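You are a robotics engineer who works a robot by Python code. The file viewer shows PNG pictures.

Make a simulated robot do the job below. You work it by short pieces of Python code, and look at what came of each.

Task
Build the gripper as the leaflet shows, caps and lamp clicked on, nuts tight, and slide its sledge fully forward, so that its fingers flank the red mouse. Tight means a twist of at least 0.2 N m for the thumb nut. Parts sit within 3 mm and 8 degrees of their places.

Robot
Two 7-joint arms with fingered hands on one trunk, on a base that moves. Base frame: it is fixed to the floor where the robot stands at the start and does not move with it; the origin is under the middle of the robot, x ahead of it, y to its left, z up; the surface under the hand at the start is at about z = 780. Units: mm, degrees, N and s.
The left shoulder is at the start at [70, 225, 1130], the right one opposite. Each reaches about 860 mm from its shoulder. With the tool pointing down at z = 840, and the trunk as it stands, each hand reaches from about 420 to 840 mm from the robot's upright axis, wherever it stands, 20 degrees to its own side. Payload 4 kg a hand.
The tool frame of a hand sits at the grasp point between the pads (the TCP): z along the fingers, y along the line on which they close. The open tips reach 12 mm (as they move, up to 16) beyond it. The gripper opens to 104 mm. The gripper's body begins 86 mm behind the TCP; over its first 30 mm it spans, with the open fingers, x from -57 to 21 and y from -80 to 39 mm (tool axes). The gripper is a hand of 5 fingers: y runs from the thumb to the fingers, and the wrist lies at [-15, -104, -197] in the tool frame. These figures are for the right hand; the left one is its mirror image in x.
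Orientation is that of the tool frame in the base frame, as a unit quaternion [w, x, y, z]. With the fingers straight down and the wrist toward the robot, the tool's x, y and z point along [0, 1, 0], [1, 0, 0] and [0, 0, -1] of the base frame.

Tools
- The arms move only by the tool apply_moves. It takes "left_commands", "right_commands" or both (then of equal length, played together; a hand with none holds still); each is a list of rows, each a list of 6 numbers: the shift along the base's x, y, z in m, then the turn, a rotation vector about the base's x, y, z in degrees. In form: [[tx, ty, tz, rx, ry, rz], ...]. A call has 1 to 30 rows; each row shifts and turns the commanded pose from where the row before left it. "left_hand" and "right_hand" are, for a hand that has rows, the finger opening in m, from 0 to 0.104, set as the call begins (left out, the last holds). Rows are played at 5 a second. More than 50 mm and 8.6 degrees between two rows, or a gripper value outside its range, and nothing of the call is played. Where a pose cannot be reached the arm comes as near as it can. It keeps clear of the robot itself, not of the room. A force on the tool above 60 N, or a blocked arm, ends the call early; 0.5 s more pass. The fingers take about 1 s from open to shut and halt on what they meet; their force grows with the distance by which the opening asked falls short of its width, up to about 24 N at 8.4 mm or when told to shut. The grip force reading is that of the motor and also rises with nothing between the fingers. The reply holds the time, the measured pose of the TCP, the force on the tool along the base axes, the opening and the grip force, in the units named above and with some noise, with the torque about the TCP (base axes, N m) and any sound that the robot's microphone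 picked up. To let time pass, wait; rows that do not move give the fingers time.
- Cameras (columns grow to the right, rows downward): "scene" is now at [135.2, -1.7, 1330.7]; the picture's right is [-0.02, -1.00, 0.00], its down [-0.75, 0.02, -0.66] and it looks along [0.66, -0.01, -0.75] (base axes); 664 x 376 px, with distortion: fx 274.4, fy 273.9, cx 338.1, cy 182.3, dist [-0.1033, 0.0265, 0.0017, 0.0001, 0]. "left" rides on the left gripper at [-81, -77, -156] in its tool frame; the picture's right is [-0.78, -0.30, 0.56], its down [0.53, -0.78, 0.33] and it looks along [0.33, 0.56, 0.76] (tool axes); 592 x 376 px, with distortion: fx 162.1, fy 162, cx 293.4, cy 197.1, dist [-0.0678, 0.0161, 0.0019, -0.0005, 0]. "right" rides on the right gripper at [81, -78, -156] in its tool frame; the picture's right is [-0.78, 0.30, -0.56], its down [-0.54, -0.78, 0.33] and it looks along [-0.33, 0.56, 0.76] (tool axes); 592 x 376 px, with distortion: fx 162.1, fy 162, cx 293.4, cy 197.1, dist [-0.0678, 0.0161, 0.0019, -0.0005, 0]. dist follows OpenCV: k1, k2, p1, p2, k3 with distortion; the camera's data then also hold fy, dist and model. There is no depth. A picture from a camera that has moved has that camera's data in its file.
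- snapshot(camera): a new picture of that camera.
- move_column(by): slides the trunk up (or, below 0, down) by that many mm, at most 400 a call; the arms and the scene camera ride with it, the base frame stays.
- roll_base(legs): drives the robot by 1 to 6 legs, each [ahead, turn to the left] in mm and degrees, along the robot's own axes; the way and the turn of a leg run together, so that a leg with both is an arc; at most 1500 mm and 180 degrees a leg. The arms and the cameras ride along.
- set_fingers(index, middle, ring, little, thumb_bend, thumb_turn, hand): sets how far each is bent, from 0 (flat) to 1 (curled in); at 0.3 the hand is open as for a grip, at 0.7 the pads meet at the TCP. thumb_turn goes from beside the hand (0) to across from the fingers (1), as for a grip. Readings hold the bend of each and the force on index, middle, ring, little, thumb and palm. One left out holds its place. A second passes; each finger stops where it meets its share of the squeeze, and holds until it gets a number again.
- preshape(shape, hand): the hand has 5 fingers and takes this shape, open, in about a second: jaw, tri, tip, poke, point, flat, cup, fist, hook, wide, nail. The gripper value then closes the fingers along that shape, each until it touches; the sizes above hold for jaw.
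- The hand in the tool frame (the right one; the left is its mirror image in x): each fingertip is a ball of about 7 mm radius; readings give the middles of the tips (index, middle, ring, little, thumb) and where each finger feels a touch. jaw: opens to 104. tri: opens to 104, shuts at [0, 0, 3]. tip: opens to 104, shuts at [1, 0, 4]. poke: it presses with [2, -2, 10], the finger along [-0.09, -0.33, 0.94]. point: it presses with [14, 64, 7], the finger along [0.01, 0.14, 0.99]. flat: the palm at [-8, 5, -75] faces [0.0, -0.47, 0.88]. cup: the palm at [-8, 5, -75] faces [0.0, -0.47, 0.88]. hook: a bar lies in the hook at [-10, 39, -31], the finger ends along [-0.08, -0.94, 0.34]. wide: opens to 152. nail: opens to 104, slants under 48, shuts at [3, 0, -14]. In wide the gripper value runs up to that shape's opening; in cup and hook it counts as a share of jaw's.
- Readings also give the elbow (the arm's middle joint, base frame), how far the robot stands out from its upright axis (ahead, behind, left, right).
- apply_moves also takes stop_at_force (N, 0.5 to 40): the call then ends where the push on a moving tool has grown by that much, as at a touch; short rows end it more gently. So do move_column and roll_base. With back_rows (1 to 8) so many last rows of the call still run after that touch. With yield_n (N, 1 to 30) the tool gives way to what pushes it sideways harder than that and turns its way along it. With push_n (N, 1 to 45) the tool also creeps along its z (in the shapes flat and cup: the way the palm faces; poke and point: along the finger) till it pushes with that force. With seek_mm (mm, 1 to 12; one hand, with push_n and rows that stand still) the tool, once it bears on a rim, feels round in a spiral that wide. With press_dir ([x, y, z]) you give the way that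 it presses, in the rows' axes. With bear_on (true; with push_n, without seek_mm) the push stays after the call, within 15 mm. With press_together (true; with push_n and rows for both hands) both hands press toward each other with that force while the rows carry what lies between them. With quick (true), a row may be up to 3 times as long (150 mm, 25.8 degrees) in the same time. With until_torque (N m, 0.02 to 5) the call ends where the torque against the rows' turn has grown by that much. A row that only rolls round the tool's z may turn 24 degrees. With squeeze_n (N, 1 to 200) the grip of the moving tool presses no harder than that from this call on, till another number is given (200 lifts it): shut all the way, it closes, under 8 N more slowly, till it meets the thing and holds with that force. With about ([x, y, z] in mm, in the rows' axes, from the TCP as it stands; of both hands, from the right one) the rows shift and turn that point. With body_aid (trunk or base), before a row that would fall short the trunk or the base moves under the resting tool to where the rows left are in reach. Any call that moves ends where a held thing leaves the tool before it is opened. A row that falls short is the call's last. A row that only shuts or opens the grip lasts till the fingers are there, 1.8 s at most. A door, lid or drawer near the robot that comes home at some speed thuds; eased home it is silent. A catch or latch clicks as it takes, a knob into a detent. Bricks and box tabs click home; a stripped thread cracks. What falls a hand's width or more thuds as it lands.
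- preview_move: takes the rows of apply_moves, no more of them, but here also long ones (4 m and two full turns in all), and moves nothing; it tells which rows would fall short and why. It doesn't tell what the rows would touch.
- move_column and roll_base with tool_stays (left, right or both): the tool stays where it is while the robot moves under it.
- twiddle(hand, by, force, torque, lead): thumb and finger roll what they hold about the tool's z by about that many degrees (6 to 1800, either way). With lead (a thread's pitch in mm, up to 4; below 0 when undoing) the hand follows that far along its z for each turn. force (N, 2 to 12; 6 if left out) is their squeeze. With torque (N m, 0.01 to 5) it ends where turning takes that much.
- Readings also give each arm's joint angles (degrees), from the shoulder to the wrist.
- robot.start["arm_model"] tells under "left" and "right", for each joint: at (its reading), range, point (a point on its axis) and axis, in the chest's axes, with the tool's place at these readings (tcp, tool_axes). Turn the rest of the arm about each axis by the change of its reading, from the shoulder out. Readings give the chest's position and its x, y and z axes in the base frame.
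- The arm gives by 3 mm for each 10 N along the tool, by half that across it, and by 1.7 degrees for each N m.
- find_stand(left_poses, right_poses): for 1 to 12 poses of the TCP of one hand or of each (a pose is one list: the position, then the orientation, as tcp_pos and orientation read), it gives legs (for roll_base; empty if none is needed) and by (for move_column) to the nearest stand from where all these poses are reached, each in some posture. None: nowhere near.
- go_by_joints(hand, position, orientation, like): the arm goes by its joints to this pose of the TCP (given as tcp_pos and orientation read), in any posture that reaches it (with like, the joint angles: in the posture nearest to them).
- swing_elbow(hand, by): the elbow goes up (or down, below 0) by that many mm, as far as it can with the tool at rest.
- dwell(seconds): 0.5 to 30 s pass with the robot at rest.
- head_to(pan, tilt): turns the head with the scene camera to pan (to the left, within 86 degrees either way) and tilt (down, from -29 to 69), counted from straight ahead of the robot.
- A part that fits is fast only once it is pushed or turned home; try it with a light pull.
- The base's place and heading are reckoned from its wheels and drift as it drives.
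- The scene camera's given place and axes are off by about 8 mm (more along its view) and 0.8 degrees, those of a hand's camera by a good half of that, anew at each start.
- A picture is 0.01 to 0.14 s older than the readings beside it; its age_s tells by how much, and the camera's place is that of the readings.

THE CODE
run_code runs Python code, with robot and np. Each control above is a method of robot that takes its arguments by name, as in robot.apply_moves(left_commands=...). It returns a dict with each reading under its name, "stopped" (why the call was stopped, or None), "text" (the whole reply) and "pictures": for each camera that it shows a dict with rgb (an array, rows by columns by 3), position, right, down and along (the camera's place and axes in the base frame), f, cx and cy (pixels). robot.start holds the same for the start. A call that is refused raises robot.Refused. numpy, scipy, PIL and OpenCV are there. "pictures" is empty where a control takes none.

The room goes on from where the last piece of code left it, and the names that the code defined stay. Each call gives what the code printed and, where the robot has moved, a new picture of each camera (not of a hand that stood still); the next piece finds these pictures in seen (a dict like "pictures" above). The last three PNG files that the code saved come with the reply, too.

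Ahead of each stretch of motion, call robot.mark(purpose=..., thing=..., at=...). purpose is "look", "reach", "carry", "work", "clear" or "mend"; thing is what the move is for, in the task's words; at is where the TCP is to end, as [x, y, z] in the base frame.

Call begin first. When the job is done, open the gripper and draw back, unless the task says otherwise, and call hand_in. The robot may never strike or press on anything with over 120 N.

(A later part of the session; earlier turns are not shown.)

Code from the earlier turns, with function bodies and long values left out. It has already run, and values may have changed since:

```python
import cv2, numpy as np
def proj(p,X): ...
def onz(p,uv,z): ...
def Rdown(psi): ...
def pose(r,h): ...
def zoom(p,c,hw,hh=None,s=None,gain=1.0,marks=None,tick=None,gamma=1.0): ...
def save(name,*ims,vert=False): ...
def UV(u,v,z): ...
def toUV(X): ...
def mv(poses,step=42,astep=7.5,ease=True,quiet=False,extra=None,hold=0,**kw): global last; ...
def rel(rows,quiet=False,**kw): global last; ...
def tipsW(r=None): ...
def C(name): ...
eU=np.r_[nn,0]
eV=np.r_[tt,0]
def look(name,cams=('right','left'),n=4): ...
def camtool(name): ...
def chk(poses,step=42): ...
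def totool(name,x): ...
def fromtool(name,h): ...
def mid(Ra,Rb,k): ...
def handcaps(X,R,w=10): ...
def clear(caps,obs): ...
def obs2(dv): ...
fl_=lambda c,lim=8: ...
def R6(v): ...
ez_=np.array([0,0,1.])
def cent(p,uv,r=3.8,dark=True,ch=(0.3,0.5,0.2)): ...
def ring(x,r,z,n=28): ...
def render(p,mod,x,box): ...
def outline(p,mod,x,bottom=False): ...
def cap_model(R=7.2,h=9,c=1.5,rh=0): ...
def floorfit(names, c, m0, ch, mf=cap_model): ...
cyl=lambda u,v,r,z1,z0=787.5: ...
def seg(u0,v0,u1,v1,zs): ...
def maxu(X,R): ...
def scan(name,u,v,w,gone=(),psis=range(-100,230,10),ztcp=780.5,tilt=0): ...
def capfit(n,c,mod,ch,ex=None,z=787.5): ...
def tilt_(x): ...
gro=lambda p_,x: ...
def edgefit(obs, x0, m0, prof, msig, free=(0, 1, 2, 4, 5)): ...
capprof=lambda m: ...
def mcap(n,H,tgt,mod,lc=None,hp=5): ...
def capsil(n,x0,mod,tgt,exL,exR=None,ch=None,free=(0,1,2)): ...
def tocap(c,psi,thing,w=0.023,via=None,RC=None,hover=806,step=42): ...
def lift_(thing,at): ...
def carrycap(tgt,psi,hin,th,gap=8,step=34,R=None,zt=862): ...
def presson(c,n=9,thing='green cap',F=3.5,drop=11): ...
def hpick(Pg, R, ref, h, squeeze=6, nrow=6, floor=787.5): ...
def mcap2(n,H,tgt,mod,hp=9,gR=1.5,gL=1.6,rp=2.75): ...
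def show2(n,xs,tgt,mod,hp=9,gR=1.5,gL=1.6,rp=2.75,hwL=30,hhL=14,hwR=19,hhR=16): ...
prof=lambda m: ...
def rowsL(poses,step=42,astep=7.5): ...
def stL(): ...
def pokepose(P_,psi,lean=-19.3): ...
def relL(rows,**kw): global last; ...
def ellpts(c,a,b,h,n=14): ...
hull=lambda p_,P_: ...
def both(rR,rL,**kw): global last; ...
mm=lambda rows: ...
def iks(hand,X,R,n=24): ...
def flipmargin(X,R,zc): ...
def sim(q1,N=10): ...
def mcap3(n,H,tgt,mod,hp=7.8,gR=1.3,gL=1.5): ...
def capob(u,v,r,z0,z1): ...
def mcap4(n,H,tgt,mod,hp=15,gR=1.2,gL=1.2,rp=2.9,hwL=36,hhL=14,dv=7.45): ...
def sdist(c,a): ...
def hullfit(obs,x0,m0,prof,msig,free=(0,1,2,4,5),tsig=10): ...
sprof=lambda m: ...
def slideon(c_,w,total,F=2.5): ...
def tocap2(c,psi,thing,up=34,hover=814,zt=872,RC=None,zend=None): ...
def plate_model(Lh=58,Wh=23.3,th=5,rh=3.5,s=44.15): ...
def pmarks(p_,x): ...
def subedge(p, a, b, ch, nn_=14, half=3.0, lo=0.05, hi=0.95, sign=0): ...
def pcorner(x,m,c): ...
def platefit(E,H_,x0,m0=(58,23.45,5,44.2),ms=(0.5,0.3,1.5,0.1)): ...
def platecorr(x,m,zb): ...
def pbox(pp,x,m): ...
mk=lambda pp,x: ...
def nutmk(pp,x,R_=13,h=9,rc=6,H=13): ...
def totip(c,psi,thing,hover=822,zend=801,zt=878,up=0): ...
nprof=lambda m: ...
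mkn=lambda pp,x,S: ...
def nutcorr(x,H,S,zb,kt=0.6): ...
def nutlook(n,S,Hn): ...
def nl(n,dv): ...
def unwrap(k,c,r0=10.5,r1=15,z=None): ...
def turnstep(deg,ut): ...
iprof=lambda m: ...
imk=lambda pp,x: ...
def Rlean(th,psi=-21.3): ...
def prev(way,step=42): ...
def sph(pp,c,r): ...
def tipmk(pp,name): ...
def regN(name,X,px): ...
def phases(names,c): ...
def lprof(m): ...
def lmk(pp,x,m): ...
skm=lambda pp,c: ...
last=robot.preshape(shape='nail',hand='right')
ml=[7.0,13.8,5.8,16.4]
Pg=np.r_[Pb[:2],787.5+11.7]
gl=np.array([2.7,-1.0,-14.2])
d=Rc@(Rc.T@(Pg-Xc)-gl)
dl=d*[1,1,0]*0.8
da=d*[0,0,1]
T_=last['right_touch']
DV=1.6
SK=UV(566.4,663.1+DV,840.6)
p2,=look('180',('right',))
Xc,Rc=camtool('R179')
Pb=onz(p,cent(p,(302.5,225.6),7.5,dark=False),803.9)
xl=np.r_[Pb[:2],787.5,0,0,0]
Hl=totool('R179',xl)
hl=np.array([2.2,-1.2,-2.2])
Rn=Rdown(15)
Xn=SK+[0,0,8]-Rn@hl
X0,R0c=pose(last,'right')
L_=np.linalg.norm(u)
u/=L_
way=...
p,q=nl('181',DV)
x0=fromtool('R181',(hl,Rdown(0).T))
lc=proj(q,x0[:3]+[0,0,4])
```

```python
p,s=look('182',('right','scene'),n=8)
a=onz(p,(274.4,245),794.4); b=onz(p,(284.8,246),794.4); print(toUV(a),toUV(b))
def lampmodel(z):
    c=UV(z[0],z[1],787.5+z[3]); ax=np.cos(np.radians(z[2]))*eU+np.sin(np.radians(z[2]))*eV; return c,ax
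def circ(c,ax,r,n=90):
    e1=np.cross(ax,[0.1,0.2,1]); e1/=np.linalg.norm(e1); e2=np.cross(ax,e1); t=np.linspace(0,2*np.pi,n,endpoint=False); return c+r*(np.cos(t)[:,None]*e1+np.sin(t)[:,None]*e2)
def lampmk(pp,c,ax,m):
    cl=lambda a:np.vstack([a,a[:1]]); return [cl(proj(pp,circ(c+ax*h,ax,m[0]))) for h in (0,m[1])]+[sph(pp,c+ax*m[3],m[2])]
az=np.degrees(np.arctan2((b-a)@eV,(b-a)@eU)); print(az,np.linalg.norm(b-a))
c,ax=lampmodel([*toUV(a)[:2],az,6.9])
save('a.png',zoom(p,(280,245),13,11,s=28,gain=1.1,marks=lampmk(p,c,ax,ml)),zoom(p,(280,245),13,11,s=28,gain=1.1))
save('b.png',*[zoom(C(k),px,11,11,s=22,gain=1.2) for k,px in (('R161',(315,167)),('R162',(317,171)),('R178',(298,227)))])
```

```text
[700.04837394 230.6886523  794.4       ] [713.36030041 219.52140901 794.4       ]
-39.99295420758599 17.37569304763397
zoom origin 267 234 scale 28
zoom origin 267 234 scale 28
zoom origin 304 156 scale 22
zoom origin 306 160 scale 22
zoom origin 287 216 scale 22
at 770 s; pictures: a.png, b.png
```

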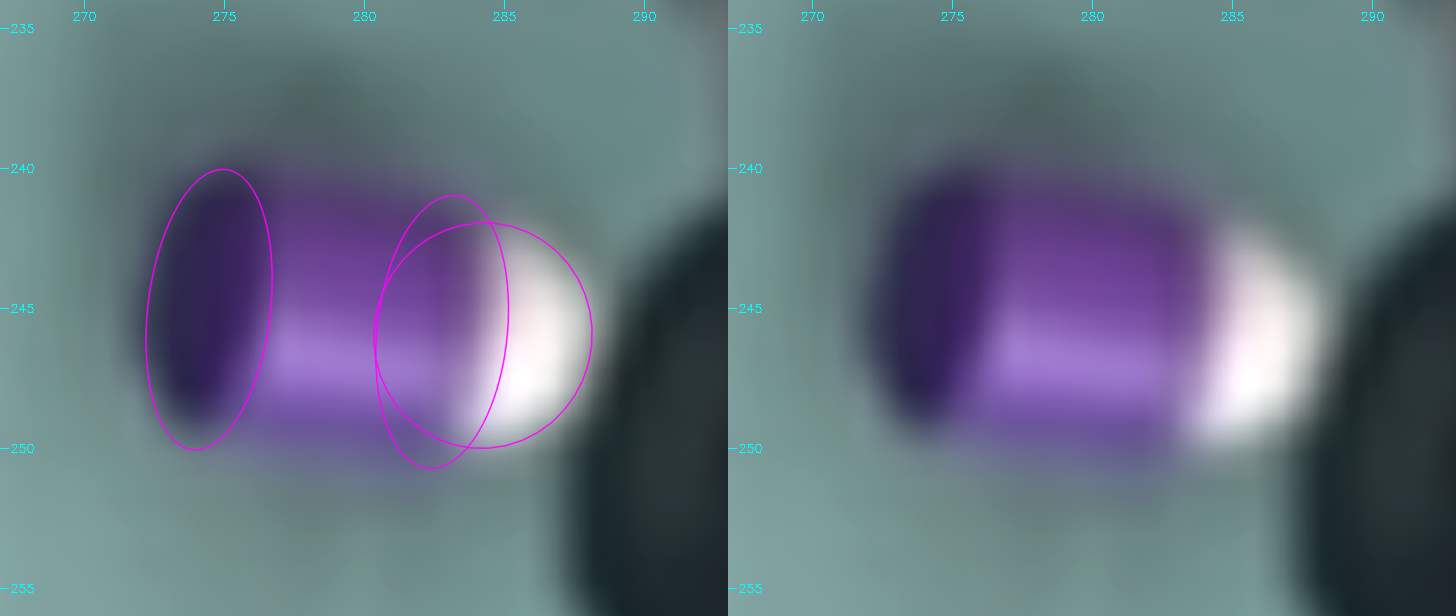

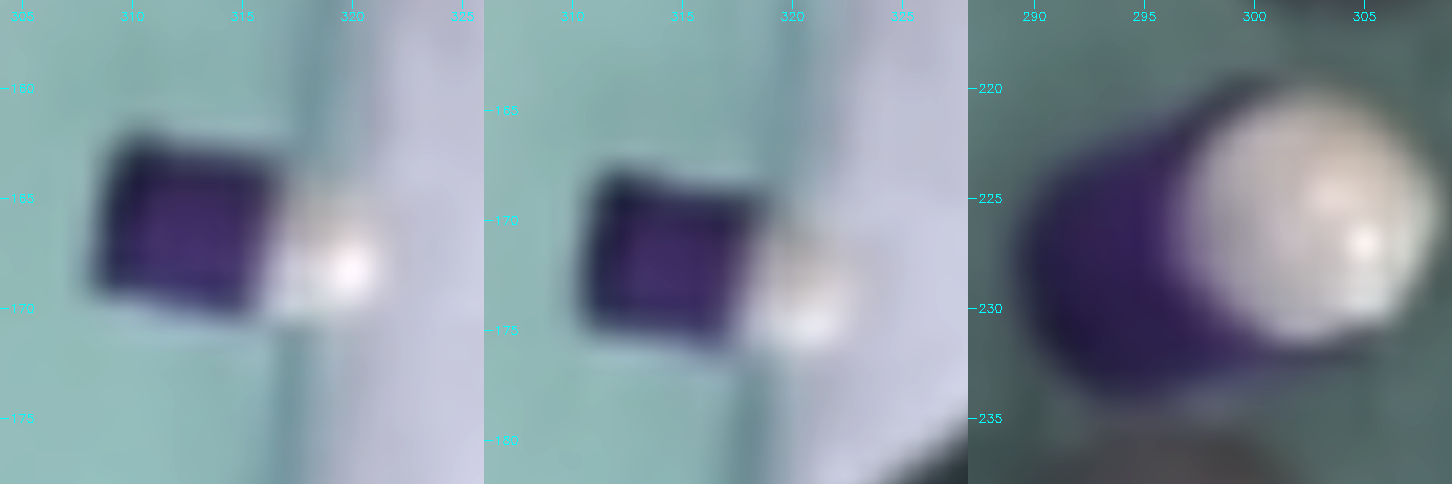

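```python
ml=[6.95,12.9,5.8,16.4]
Bs,ax=lampmodel([700.0,230.6,-40,6.9]); GP=Bs+ax*7.2; psiL=-40+90-21.3
gn=np.array([2.8,-1.0,-14.2])
Rp=Rlean(-24,psiL); Xp=GP+[0,0,0.5]-Rp@gn; Xh=Xp+[0,0,20]
X0,R0c=pose(last,'right')
way=[((X0+Xh)/2+[0,0,6],mid(R0c,Rp,0.6)),(Xh+[0,0,8],Rp),(Xh,Rp)]
chk(way); Re=Rlean(44,psiL); Xe=GP-ax*14+[0,0,3]-Re@gn
prev(way+[(Xp,Rp),(Xp+[0,0,10],Rp),(GP-ax*7+[0,0,12]-mid(Rp,Re,0.5)@gn,mid(Rp,Re,0.5)),(Xe+[0,0,8],Re),(Xe,Re)])
for X,R in ((Xp,Rp),(Xe,Re)):
    hcaps=handcaps(X,R,24); print('lowest',np.round([min(a[2],b[2])-r for a,b,r in hcaps],1),'max u',round(max(max(toUV(a)[0],toUV(b)[0])+r for a,b,r in hcaps)),'camera',np.round(toUV(X+R@[85,-85,-165])))
```

```text
rows 7 max u [759, 762, 769, 776, 782, 788, 791, 791]
every row is in reach
right fingertips at the last pose, as now bent (base frame): [[744.0, -40.0, 815.0], [748.0, -66.0, 841.0], [754.0, -84.0, 842.0], [759.0, -97.0, 843.0], [734.0, -49.0, 816.0]]
17 every row is in reach
right fingertips at the last pose, as now bent (base frame): [[738.0, -29.0, 796.0], [723.0, -21.0, 829.0], [724.0, -28.0, 847.0], [724.0, -32.0, 860.0], [727.0, -36.0, 799.0]]
lowest [787.8 791.3 810.6 785.8 788.8 818.2 800.8 799.8 804.3 800.7 799.7 804.2 801.8 800.8 805.3] max u 788 camera [641. 170. 966.]
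lowest [790.1 791.5 804.2 789.2 790.1 813.9 813.5 812.5 817.7 829.7 828.7 833.8 843.8 842.8 847.9] max u 725 camera [515. 276. 849.]
at 770 s; pictures: scene
```

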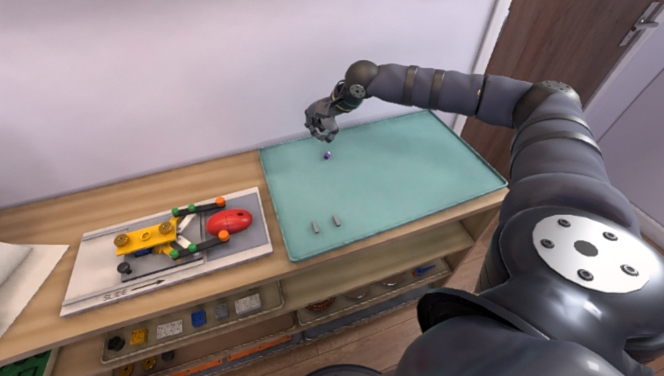

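```python
robot.mark(purpose='mend',thing='lamp',at=[float(v) for v in Xp])
mv(way,right_hand=0.024)
p,=look('183',('right',),n=6)
c_=proj(p,GP)
save('a.png',zoom(p,c_,22,20,s=17,gain=1.15,marks=lampmk(p,Bs,ax,ml)+tipmk(p,'R183')),zoom(p,c_,22,20,s=17,gain=1.15))
```

```text
t 771.9 stop: None | X [738.2 -41.6 801.2] uv [702.9 229.4] psi 28.7 z [-0.193  0.353] F [-0.1, -0.4, 0.3] T [-0.01, -0.01, -0.01] w 24.5 g 0.0
   tips [0.9, 19.1, -13.7] [3.7, -20.6, -15.1] ff [0.0, 0.1, 0.0, 0.0, 0.1, 0.0] q [64.9, 60.6, -73.7, 64.7, 123.0, -61.0, -36.6] el [386.0, -146.5, 1034.1]
zoom origin 275 214 scale 17
zoom origin 275 214 scale 17
at 772 s; pictures: scene, right, a.png
```

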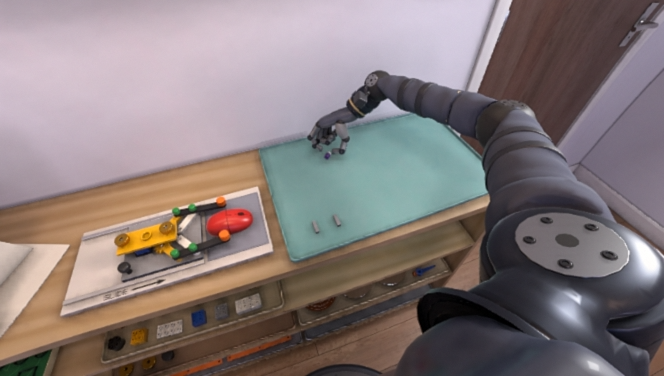

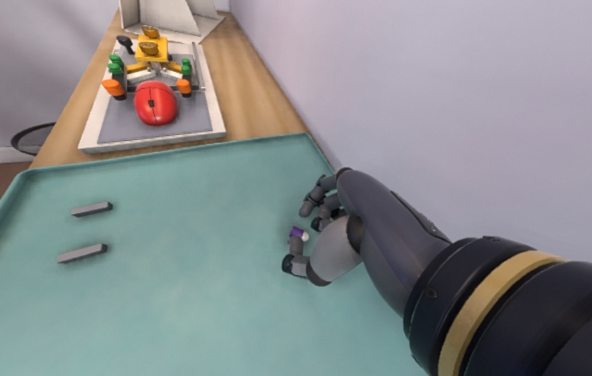

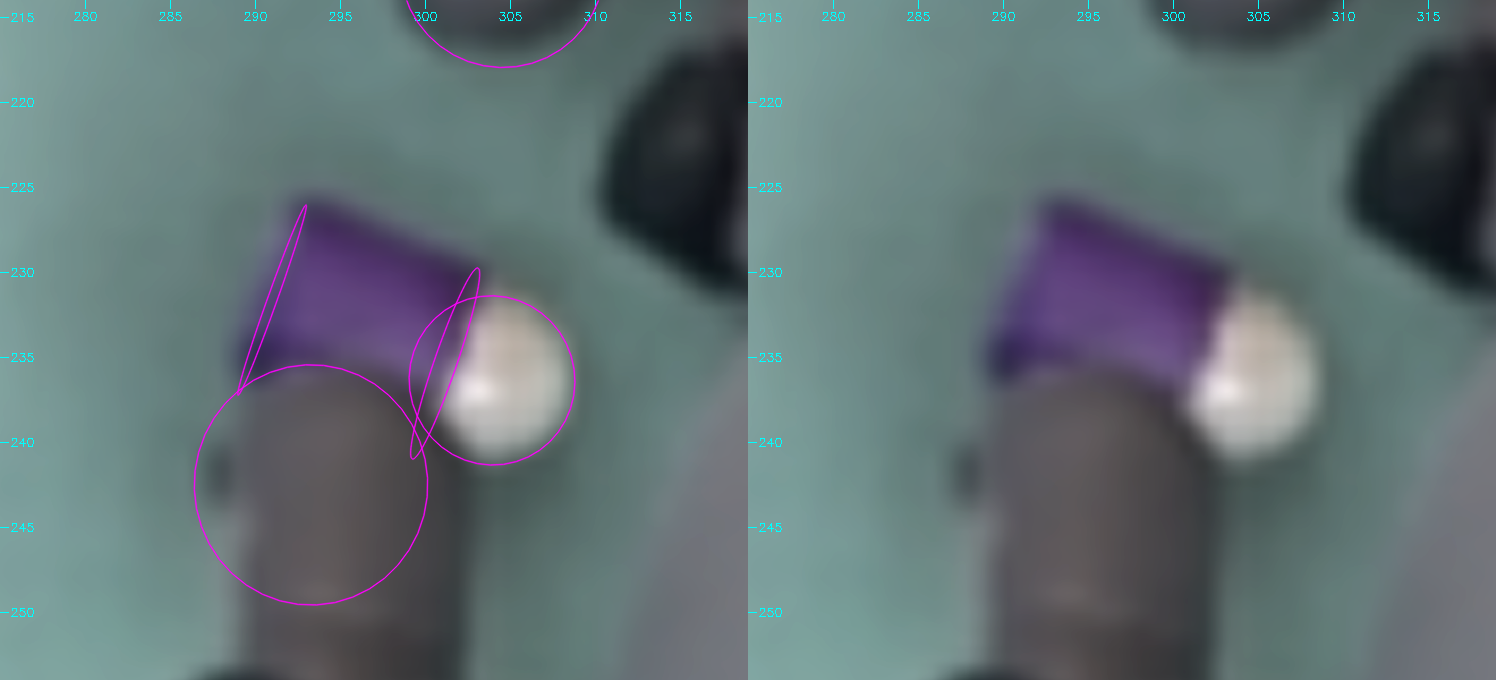

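```python
Xc,Rc=camtool('R183'); GP=Bs+ax*6.9+Rp[:,1]*0.4
d=(GP+[0,0,-1.0])-(Xc+Rc@gn); print(d); dl=d*[1,1,0]*0.8; dz=d[2]+4
rel([R6(dl*0.55+ez_*dz*0.3),R6(dl*0.35+ez_*dz*0.4),R6(dl*0.1+ez_*dz*0.3)]+[R6(-1.6*ez_)]*5,stop_at_force=2.0)
print(np.round([t[2] for t in tipsW()],1))
p,=look('184',('right',),n=6); Xc,Rc=camtool('R184'); print('GP in tool',Rc.T@(GP-Xc))
ml=[6.95,13.9,5.8,16.8]; Bs=Bs-ax*0.6+Rp[:,1]*0.4; c_=proj(p,GP)
save('a.png',zoom(p,c_,22,20,s=17,gain=1.15,marks=lampmk(p,Bs,ax,ml)+tipmk(p,'R184')),zoom(p,c_,22,20,s=17,gain=1.15))
```

```text
[  0.43082941  -1.80390168 -20.95979969]
t 774.3 stop: stopped in row 8 (right hand): the force on the tool changed by as much as was asked; the commanded pose now lies on the row's line, as far along as the tool got | X [738.  -43.1 779. ] uv [703.2 227.9] psi 28.6 z [-0.194  0.352] F [-0.2, 0.4, 0.6] T [-0.02, 0.02, 0.03] w 24.5 g 0.0
   tips [2.9, 19.7, -14.4] [2.0, -20.1, -14.6] ff [0.0, 0.0, 0.1, 0.0, 0.8, 0.0] q [62.4, 59.0, -73.1, 62.2, 123.4, -60.1, -39.1] el [391.7, -141.8, 1025.2]
   >> right_touch: [-, -, -, -, [-2.2, -21.8, -8.5]]
   >> stopped in row 8 (right hand): the force on the tool changed by as much as was asked; the commanded pose now lies on the row's line, as far along as the tool got
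[793.3 793.2]
GP in tool [  2.78320312   0.18998009 -15.06426955]
zoom origin 278 205 scale 17
zoom origin 278 205 scale 17
at 774 s; pictures: scene, right, a.png
```

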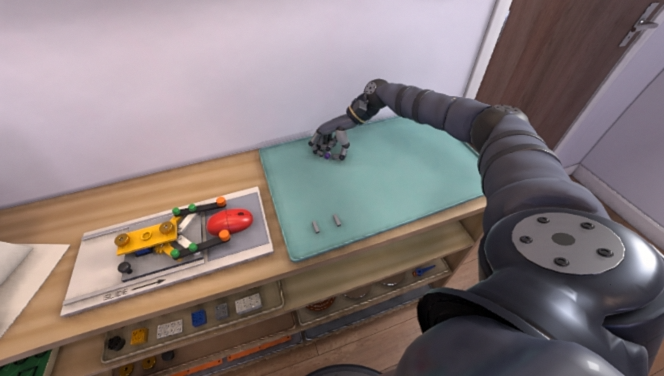

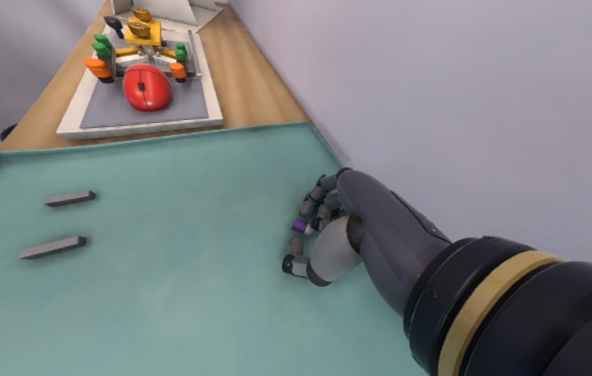

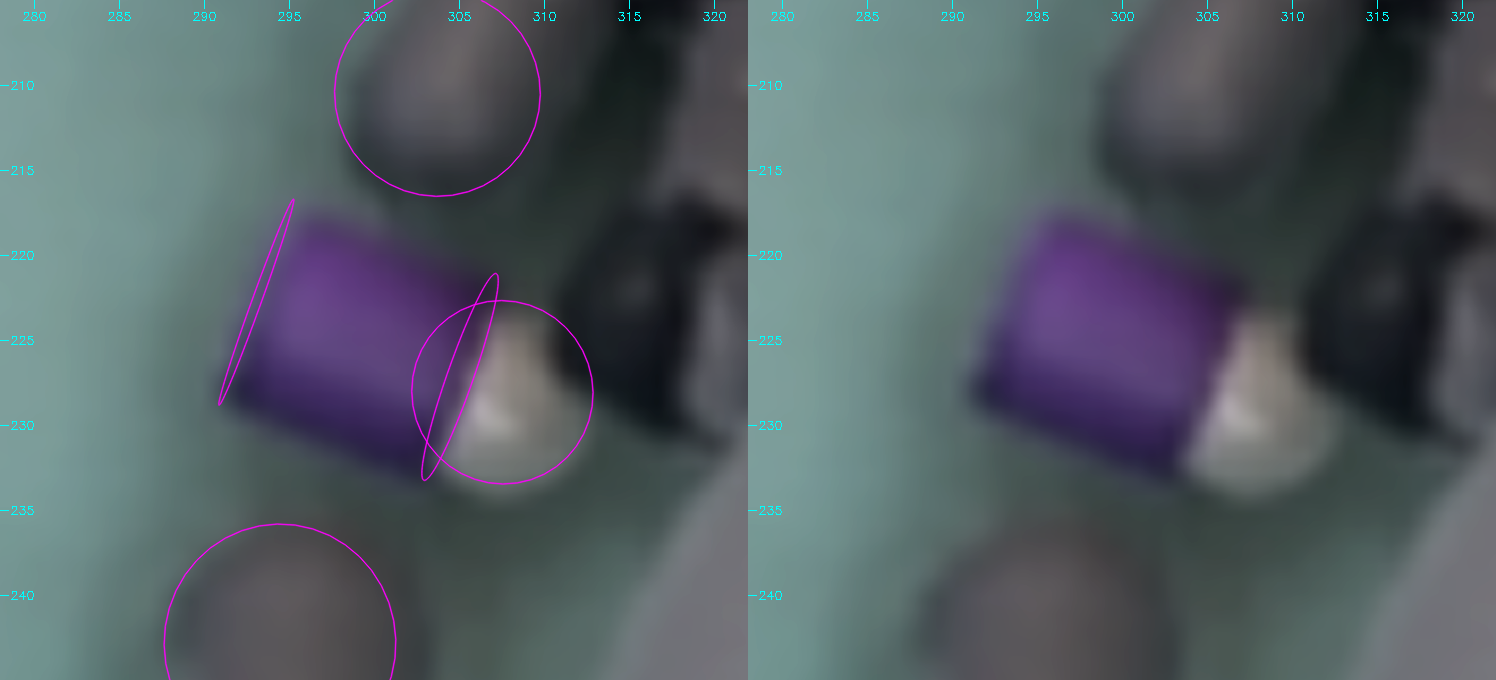

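```python
rel([[0]*6]*4,right_hand=0.0,squeeze_n=5,push_n=2.5,press_dir=[0,0,-1])
T_=last['right_touch']; assert T_[0] and T_[4]
p,=look('185',('right',))
rel([R6(ez_*3),R6(ez_*5),R6(ez_*4)])
p2,=look('186',('right',))
save('a.png',zoom(p,(300,226),20,20,s=17,gain=1.15,marks=lampmk(p,Bs,ax,ml)),zoom(p2,(300,226),20,20,s=17,gain=1.15,marks=lampmk(p,Bs,ax,ml)))
```

```text
t 776.1 stop: None | X [738.2 -43.6 778.5] uv [703.6 227.5] psi 28.6 z [-0.194  0.355] F [1.3, -0.8, 2.6] T [-0.02, -0.01, -0.03] w 9.6 g 5.4
   tips [3.7, 11.2, -14.8] [2.9, -12.7, -16.1] ff [6.8, 0.0, 0.0, 0.0, 5.1, 0.1] q [62.3, 59.0, -73.0, 62.1, 123.5, -60.0, -39.3] el [389.4, -145.6, 1022.4]
   >> right_touch: [[2.3, 7.9, -12.2], -, -, -, [3.0, -7.9, -15.6]]
t 777.1 stop: None | X [738.9 -43.  789.3] uv [704.  228.3] psi 28.6 z [-0.196  0.351] F [-0.1, 0.1, 0.5] T [-0.04, 0.0, 0.03] w 8.8 g 2.6
   tips [3.1, 11.2, -13.2] [1.7, -13.7, -15.7] ff [3.1, 0.1, 0.0, 0.0, 3.0, 0.0] q [63.2, 59.8, -72.7, 63.5, 122.8, -60.6, -37.8] el [388.1, -141.9, 1028.4]
   >> right_touch: [[2.6, 6.3, -13.3], -, -, -, [1.8, -8.3, -14.2]]
zoom origin 280 206 scale 17
zoom origin 280 206 scale 17
at 777 s; pictures: scene, right, a.png
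```

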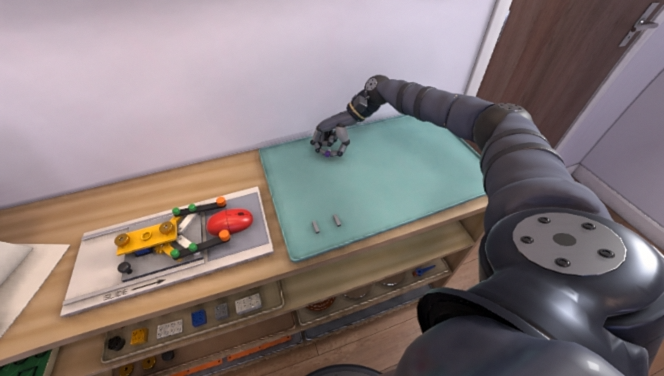

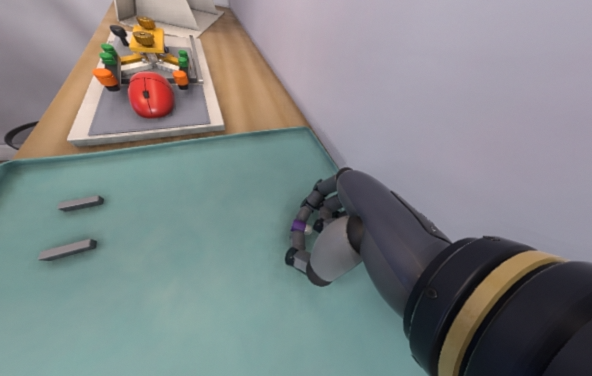

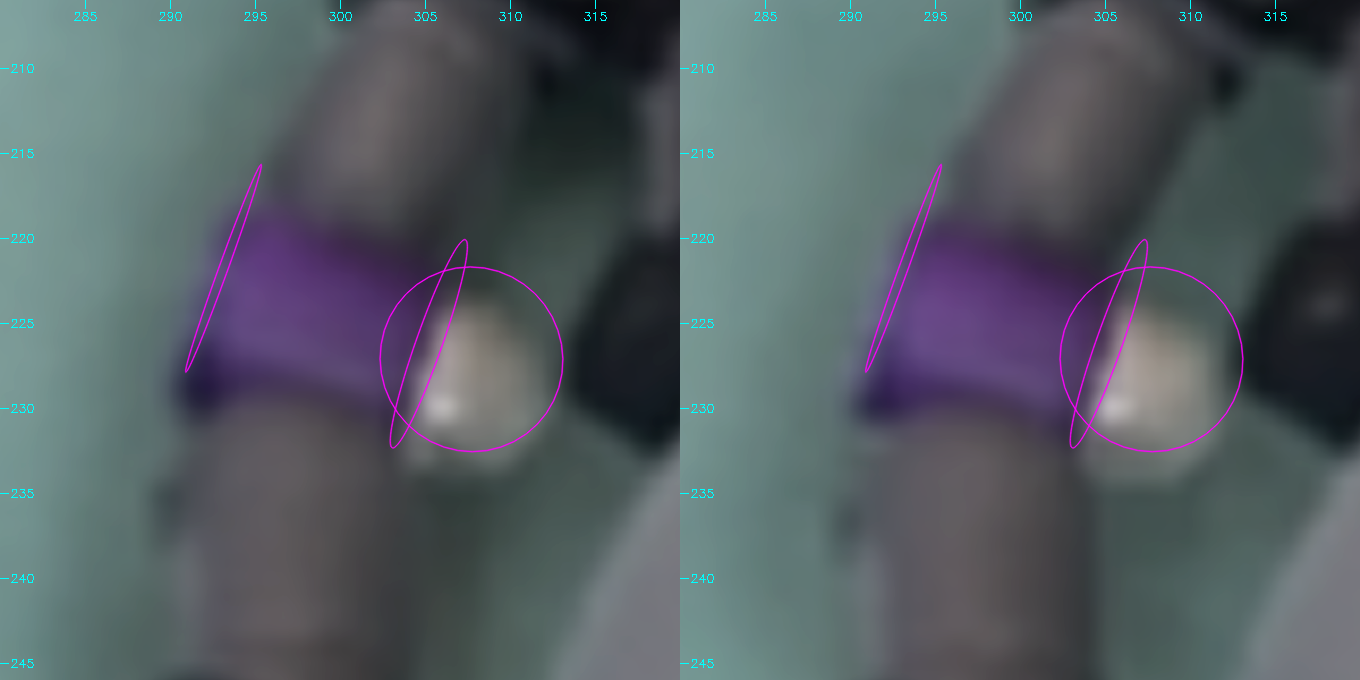

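```python
gh=np.array([2.5,-1.0,-14.0]); X0,R0c=pose(last,'right'); G0=X0+R0c@gh; print(toUV(G0))
Re=Rlean(45,psiL); Ge=np.r_[(G0-ax*12)[:2],801.5]
way=[]
for k,z in ((0.3,806),(0.7,806),(1,801.5)):
    Rk=mid(R0c,Re,k); way.append((np.r_[(G0+(Ge-G0)*k)[:2],z]-Rk@gh,Rk))
robot.mark(purpose='mend',thing='lamp',at=[float(v) for v in way[-1][0]-[0,0,8]])
mv(way); assert not last['stopped']
rel([R6(-1.6*ez_)]*8,stop_at_force=1.8)
p,=look('187',('right',)); Xc,Rc=camtool('R187'); G1=Xc+Rc@gh; print(toUV(G1))
xl=np.r_[G1[:2],786,0,0,0]
save('a.png',zoom(p,(300,226),20,20,s=17,gain=1.3,marks=lmk(p,xl,ml)),zoom(p,(300,226),20,20,s=17,gain=1.3))
```

```text
[706.00486697 225.47247179 803.12646607]
t 779.8 stop: None | X [740.1 -43.6 792.3] uv [705.4 228.2] psi 28.9 z [ 0.34 -0.62] F [0.5, 0.0, -0.2] T [0.03, -0.01, -0.03] w 8.8 g 3.4
   tips [3.1, 11.2, -13.2] [1.7, -13.7, -15.7] ff [3.0, 0.0, 0.0, 0.1, 2.8, 0.1] q [61.2, 67.3, -85.0, 110.7, 13.0, -52.7, 25.1] el [349.7, -160.9, 1036.0]
   >> right_touch: [[2.9, 5.4, -13.1], -, -, -, [1.9, -8.0, -14.0]]
t 781.4 stop: stopped in row 5 (right hand): the force on the tool changed by as much as was asked; the commanded pose now lies on the row's line, as far along as the tool got | X [740.8 -44.9 787.6] uv [706.5 227.3] psi 28.9 z [ 0.34  -0.619] F [-1.3, -0.4, 0.4] T [0.02, -0.02, -0.01] w 8.9 g 3.0
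   tips [3.1, 11.2, -13.2] [1.7, -13.7, -15.7] ff [3.2, 0.0, 0.0, 0.0, 3.3, 0.1] q [60.6, 67.0, -84.9, 110.2, 12.4, -52.4, 25.5] el [350.9, -163.0, 1033.9]
   >> right_touch: [[3.2, 6.5, -13.3], -, -, -, [1.8, -7.8, -14.2]]
   >> stopped in row 5 (right hand): the force on the tool changed by as much as was asked; the commanded pose now lies on the row's line, as far along as the tool got
[696.05067245 234.33311572 794.30540099]
zoom origin 280 206 scale 17
zoom origin 280 206 scale 17
at 781 s; pictures: scene, right, a.png
```

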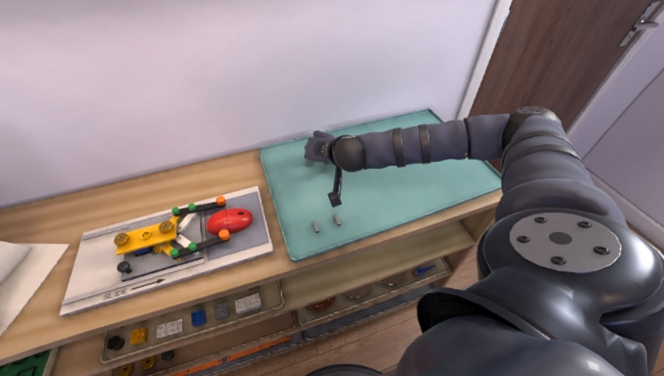

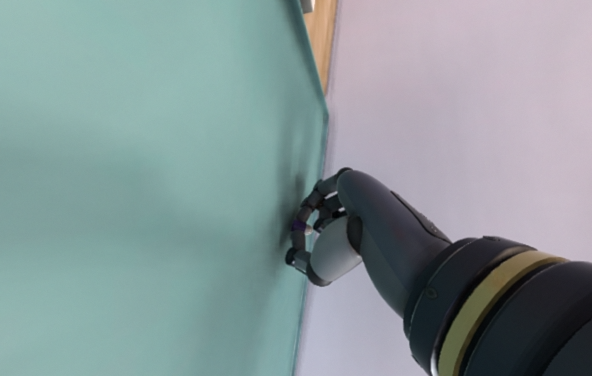

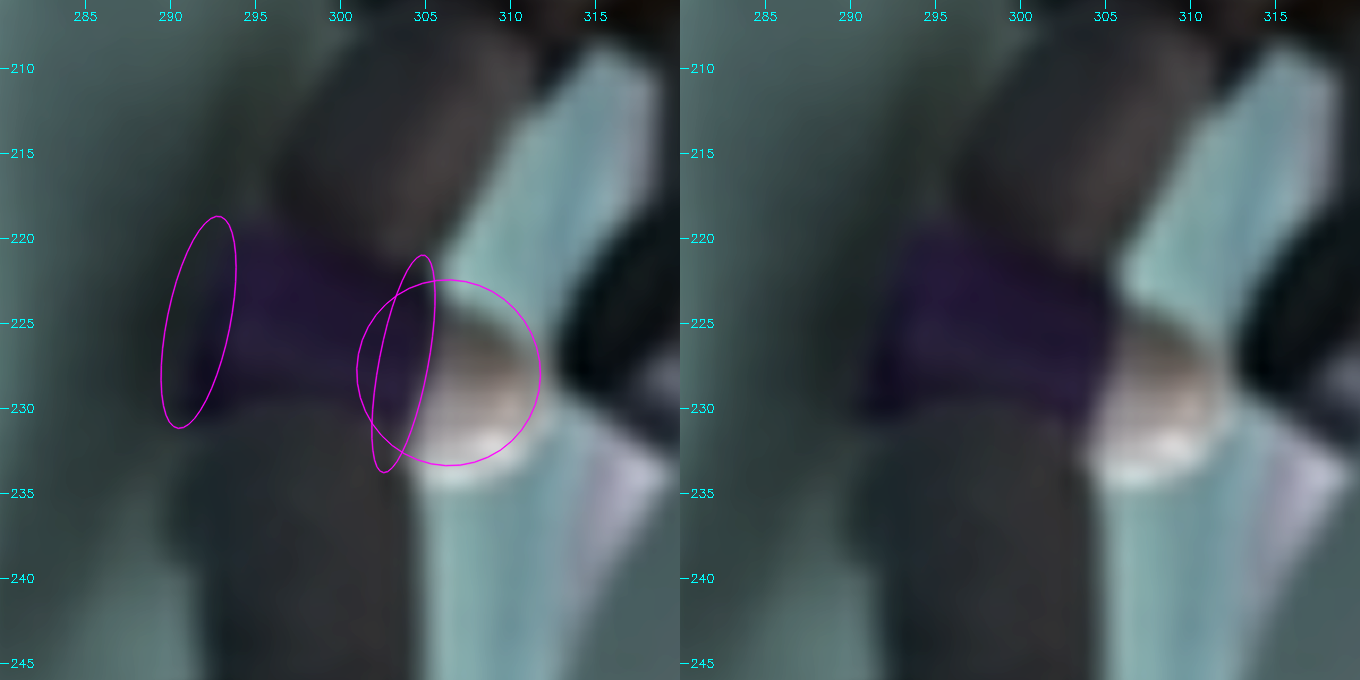

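```python
rel([[0]*6]*3,right_hand=0.029)
p,=look('188',('right',))
X0,R0c=pose(last,'right'); G0=X0+R0c@gh; Ru=Rdown(20); Gu=np.r_[(G0-ax*3)[:2],818]
way=[]
for k,z in ((0.06,G0[2]+9),(0.35,816),(0.75,820),(1,818)):
    Rk=mid(R0c,Ru,k); way.append((np.r_[(G0+(Gu-G0)*k)[:2],z]-Rk@gh,Rk))
robot.mark(purpose='mend',thing='lamp',at=[float(v) for v in way[-1][0]-[0,0,23]])
mv(way)
p2,=look('189',('right',),n=6)
xl=np.r_[Gu[:2],786,0,0,0]
save('a.png',zoom(p,(300,226),22,22,s=15,gain=1.3,marks=lmk(p,xl,ml)),zoom(p2,(292,229),22,22,s=15,gain=1.2,marks=lmk(p2,xl,ml)+tipmk(p2,'R189')))
```

```text
t 783.0 stop: None | X [741.  -45.1 787.2] uv [706.8 227.1] psi 28.9 z [ 0.34  -0.619] F [-0.4, 0.5, -0.4] T [0.02, 0.03, 0.06] w 29.4 g 0.1
   tips [1.7, 21.3, -13.6] [1.6, -22.9, -14.8] ff [0.0, 0.0, 0.0, 0.0, 0.0, 0.0] q [60.5, 67.0, -85.0, 110.1, 12.4, -52.3, 25.5] el [350.9, -163.0, 1033.9]
t 785.2 stop: None | X [733.7 -35.  805.3] uv [696.3 233.9] psi 20.0 z [0.005 0.004] F [-0.2, -1.3, -0.2] T [0.02, 0.01, 0.04] w 29.4 g 0.1
   tips [1.7, 21.3, -13.6] [1.6, -22.9, -14.8] ff [0.0, 0.0, 0.0, 0.1, 0.0, 0.0] q [67.6, 69.4, -80.1, 93.1, 82.4, -42.1, -1.2] el [346.0, -167.9, 1061.5]
zoom origin 278 204 scale 15
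zoom origin 270 207 scale 15
at 785 s; pictures: scene, right, a.png
```

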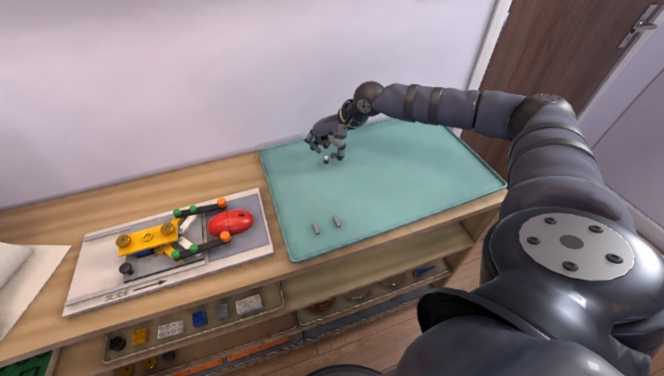

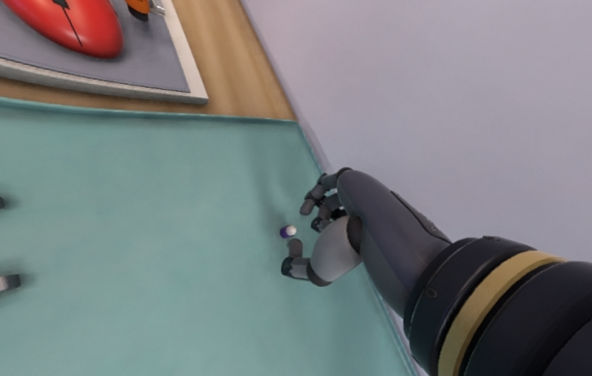

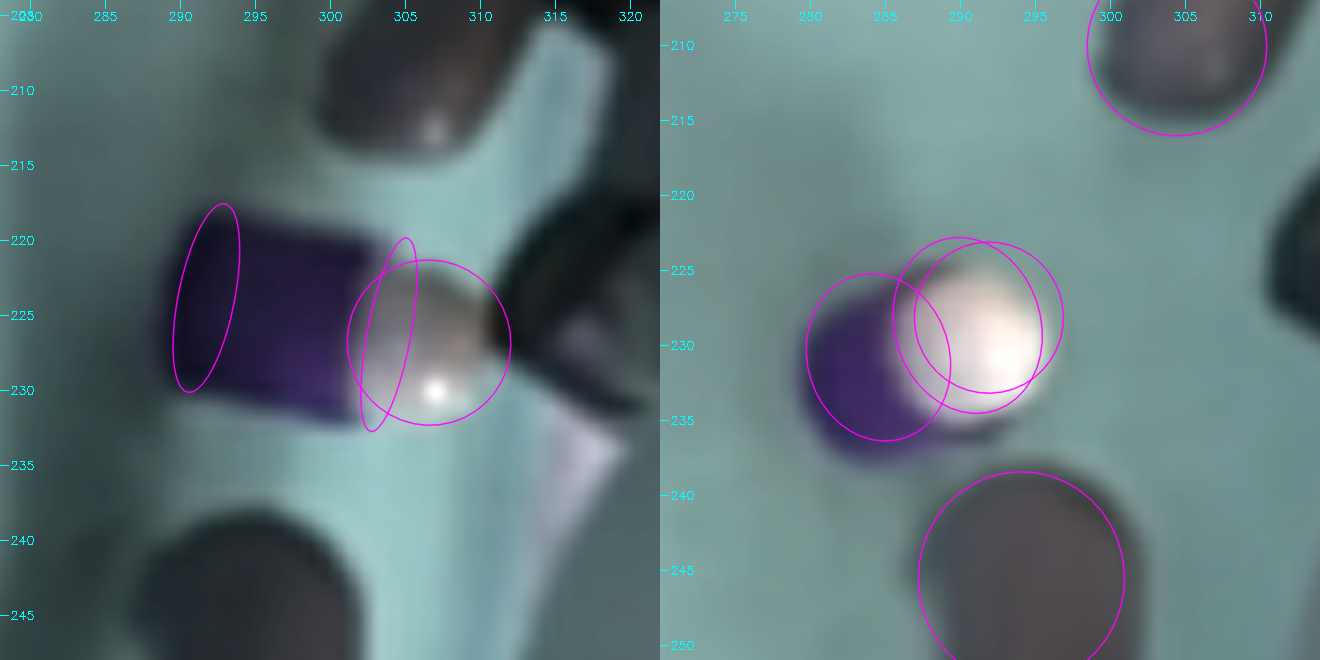

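```python
p=p2; FL=785.8
Pb=onz(p,(290.8,230.0),FL+16.8); Pg=np.r_[Pb[:2],FL+9.9]; print(toUV(Pg))
Xc,Rc=camtool('R189'); gl=np.array([2.9,-1.0,-14.3]); d=Rc@(Rc.T@(Pg-Xc)-gl); print(d,toUV(Xc))
dl=d*[1,1,0]*0.8; da=d*[0,0,1]
rel([R6(dl*a+da*b) for a,b in ((0.5,0.18),(0.35,0.27),(0.15,0.23),(0,0.16),(0,0.09),(0,0.05),(0,0.02))],right_hand=0.023,stop_at_force=2.5)
p,=look('190',('right',),n=6); Xc,Rc=camtool('R190'); print('grip point in tool',Rc.T@(Pg-Xc),np.round([t[2]-FL for t in tipsW()],1))
xl=np.r_[Pg[:2],FL,0,0,0]; print(proj(p,xl[:3]+[0,0,16.8]))
save('a.png',zoom(p,(299,228),24,24,s=15,gain=1.2,marks=lmk(p,xl,ml)+tipmk(p,'R190')),zoom(p,(299,228),24,24,s=15,gain=1.2))
```

```text
[692.57916823 234.36118036 795.7       ]
[ -1.35769634  -0.59375031 -22.32932085] [696.31690817 233.94599895 803.72771275]
t 786.9 stop: None | X [733.6 -36.4 783.4] uv [696.7 232.6] psi 20.0 z [0.006 0.001] F [-0.5, 0.1, 0.2] T [0.01, -0.02, 0.01] w 22.6 g 0.0
   tips [1.9, 18.9, -12.6] [2.7, -18.6, -13.7] ff [0.1, 0.1, 0.1, 0.0, 0.0, 0.1] q [65.2, 68.8, -80.7, 92.0, 81.5, -39.3, -1.5] el [347.0, -168.8, 1053.8]
grip point in tool [  2.5795235   -0.5735425  -15.06685298] [10.3 11.2]
[303.22926288 224.43324735]
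zoom origin 275 204 scale 15
zoom origin 275 204 scale 15
at 787 s; pictures: scene, right, a.png
```

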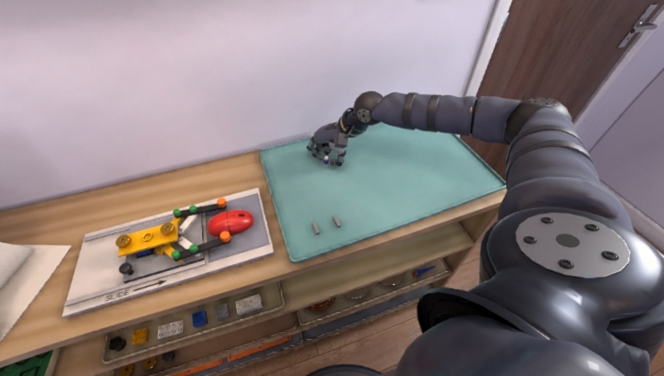

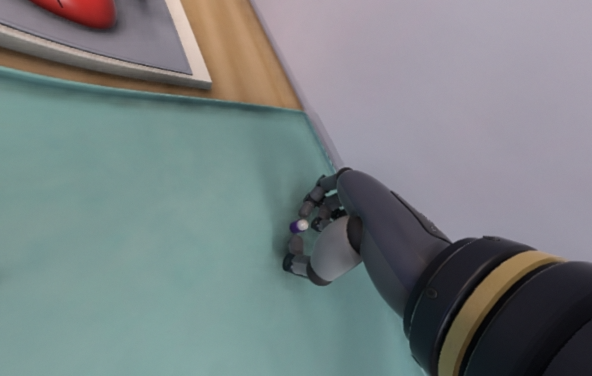

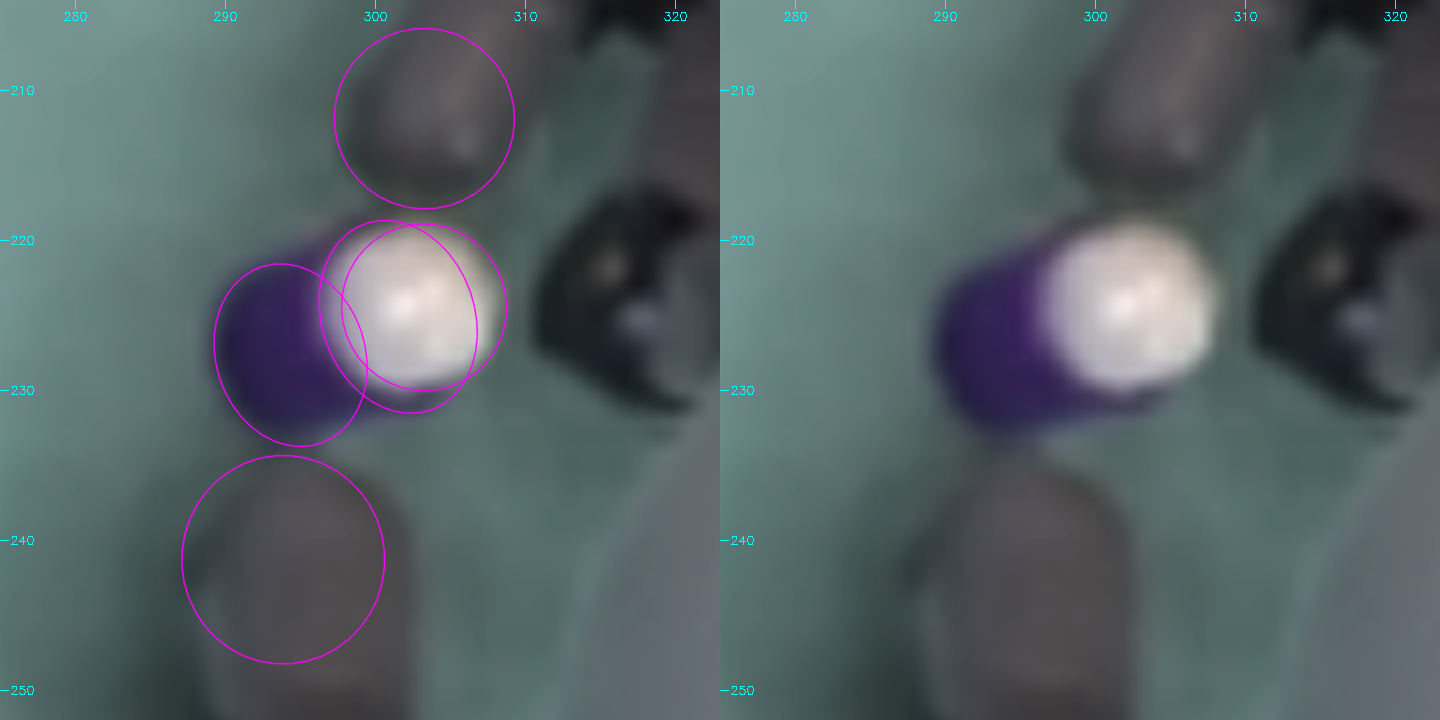

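```python
rel([R6(-ez_*0.8),R6(-ez_*0.7),[0]*6],stop_at_force=2.5)
rel([[0]*6]*2,right_hand=0.0,squeeze_n=5.5)
T_=last['right_touch']; assert T_[0] and T_[4]
p,=look('191',('right',)); print(toUV(camtool('R191')[0]))
DV=1.5; SK=UV(566.4,663.1+DV,840.6)
robot.mark(purpose='carry',thing='lamp',at=[float(v) for v in SK-[0,0,8]])
rel([R6(ez_*3),R6(ez_*6),R6(ez_*6+eV*2),R6(ez_*4+eV*4)])
p2,=look('192',('right',))
mk0=lmk(p,xl,ml)
save('a.png',zoom(p,(299,226),20,20,s=17,gain=1.2,marks=mk0),zoom(p2,(299,226),20,20,s=17,gain=1.2,marks=mk0))
```

```text
t 787.6 stop: None | X [732.5 -36.1 781.2] uv [695.6 232.4] psi 20.0 z [0.006 0.001] F [-0.8, 0.4, 1.1] T [-0.02, -0.01, 0.03] w 22.3 g 0.0
   tips [1.9, 18.9, -12.6] [2.7, -18.6, -13.7] ff [0.0, 0.1, 0.0, 0.0, 0.0, 0.1] q [65.1, 68.7, -80.7, 91.8, 81.5, -39.1, -1.6] el [347.0, -168.8, 1053.8]
t 789.1 stop: None | X [732.5 -36.1 781.2] uv [695.6 232.4] psi 20.0 z [0.006 0.001] F [0.0, 0.2, -0.7] T [0.01, 0.02, -0.04] w 9.5 g 5.5
   tips [2.7, 10.9, -14.1] [2.3, -14.2, -15.0] ff [4.3, 0.0, 0.0, 0.1, 4.3, 0.1] q [65.1, 68.7, -80.7, 91.8, 81.5, -39.1, -1.6] el [347.0, -168.8, 1053.8]
   >> right_touch: [[2.4, 6.3, -12.8], -, -, -, [3.7, -7.9, -15.2]]
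[696.73123749 234.05100363 781.45711148]
t 790.3 stop: None | X [734.  -29.7 800.9] uv [694.6 239. ] psi 20.0 z [0.006 0.001] F [-0.4, 0.8, 0.2] T [0.0, -0.03, 0.02] w 8.9 g 5.6
   tips [3.5, 11.0, -13.8] [2.3, -14.2, -15.0] ff [5.1, 0.0, 0.1, 0.0, 5.1, 0.1] q [66.7, 69.1, -79.6, 93.6, 80.9, -41.9, 0.2] el [350.2, -166.6, 1060.2]
   >> right_touch: [[3.5, 6.5, -12.7], -, -, -, [3.4, -7.9, -14.9]]
zoom origin 279 206 scale 17
zoom origin 279 206 scale 17
at 790 s; pictures: scene, right, a.png
```

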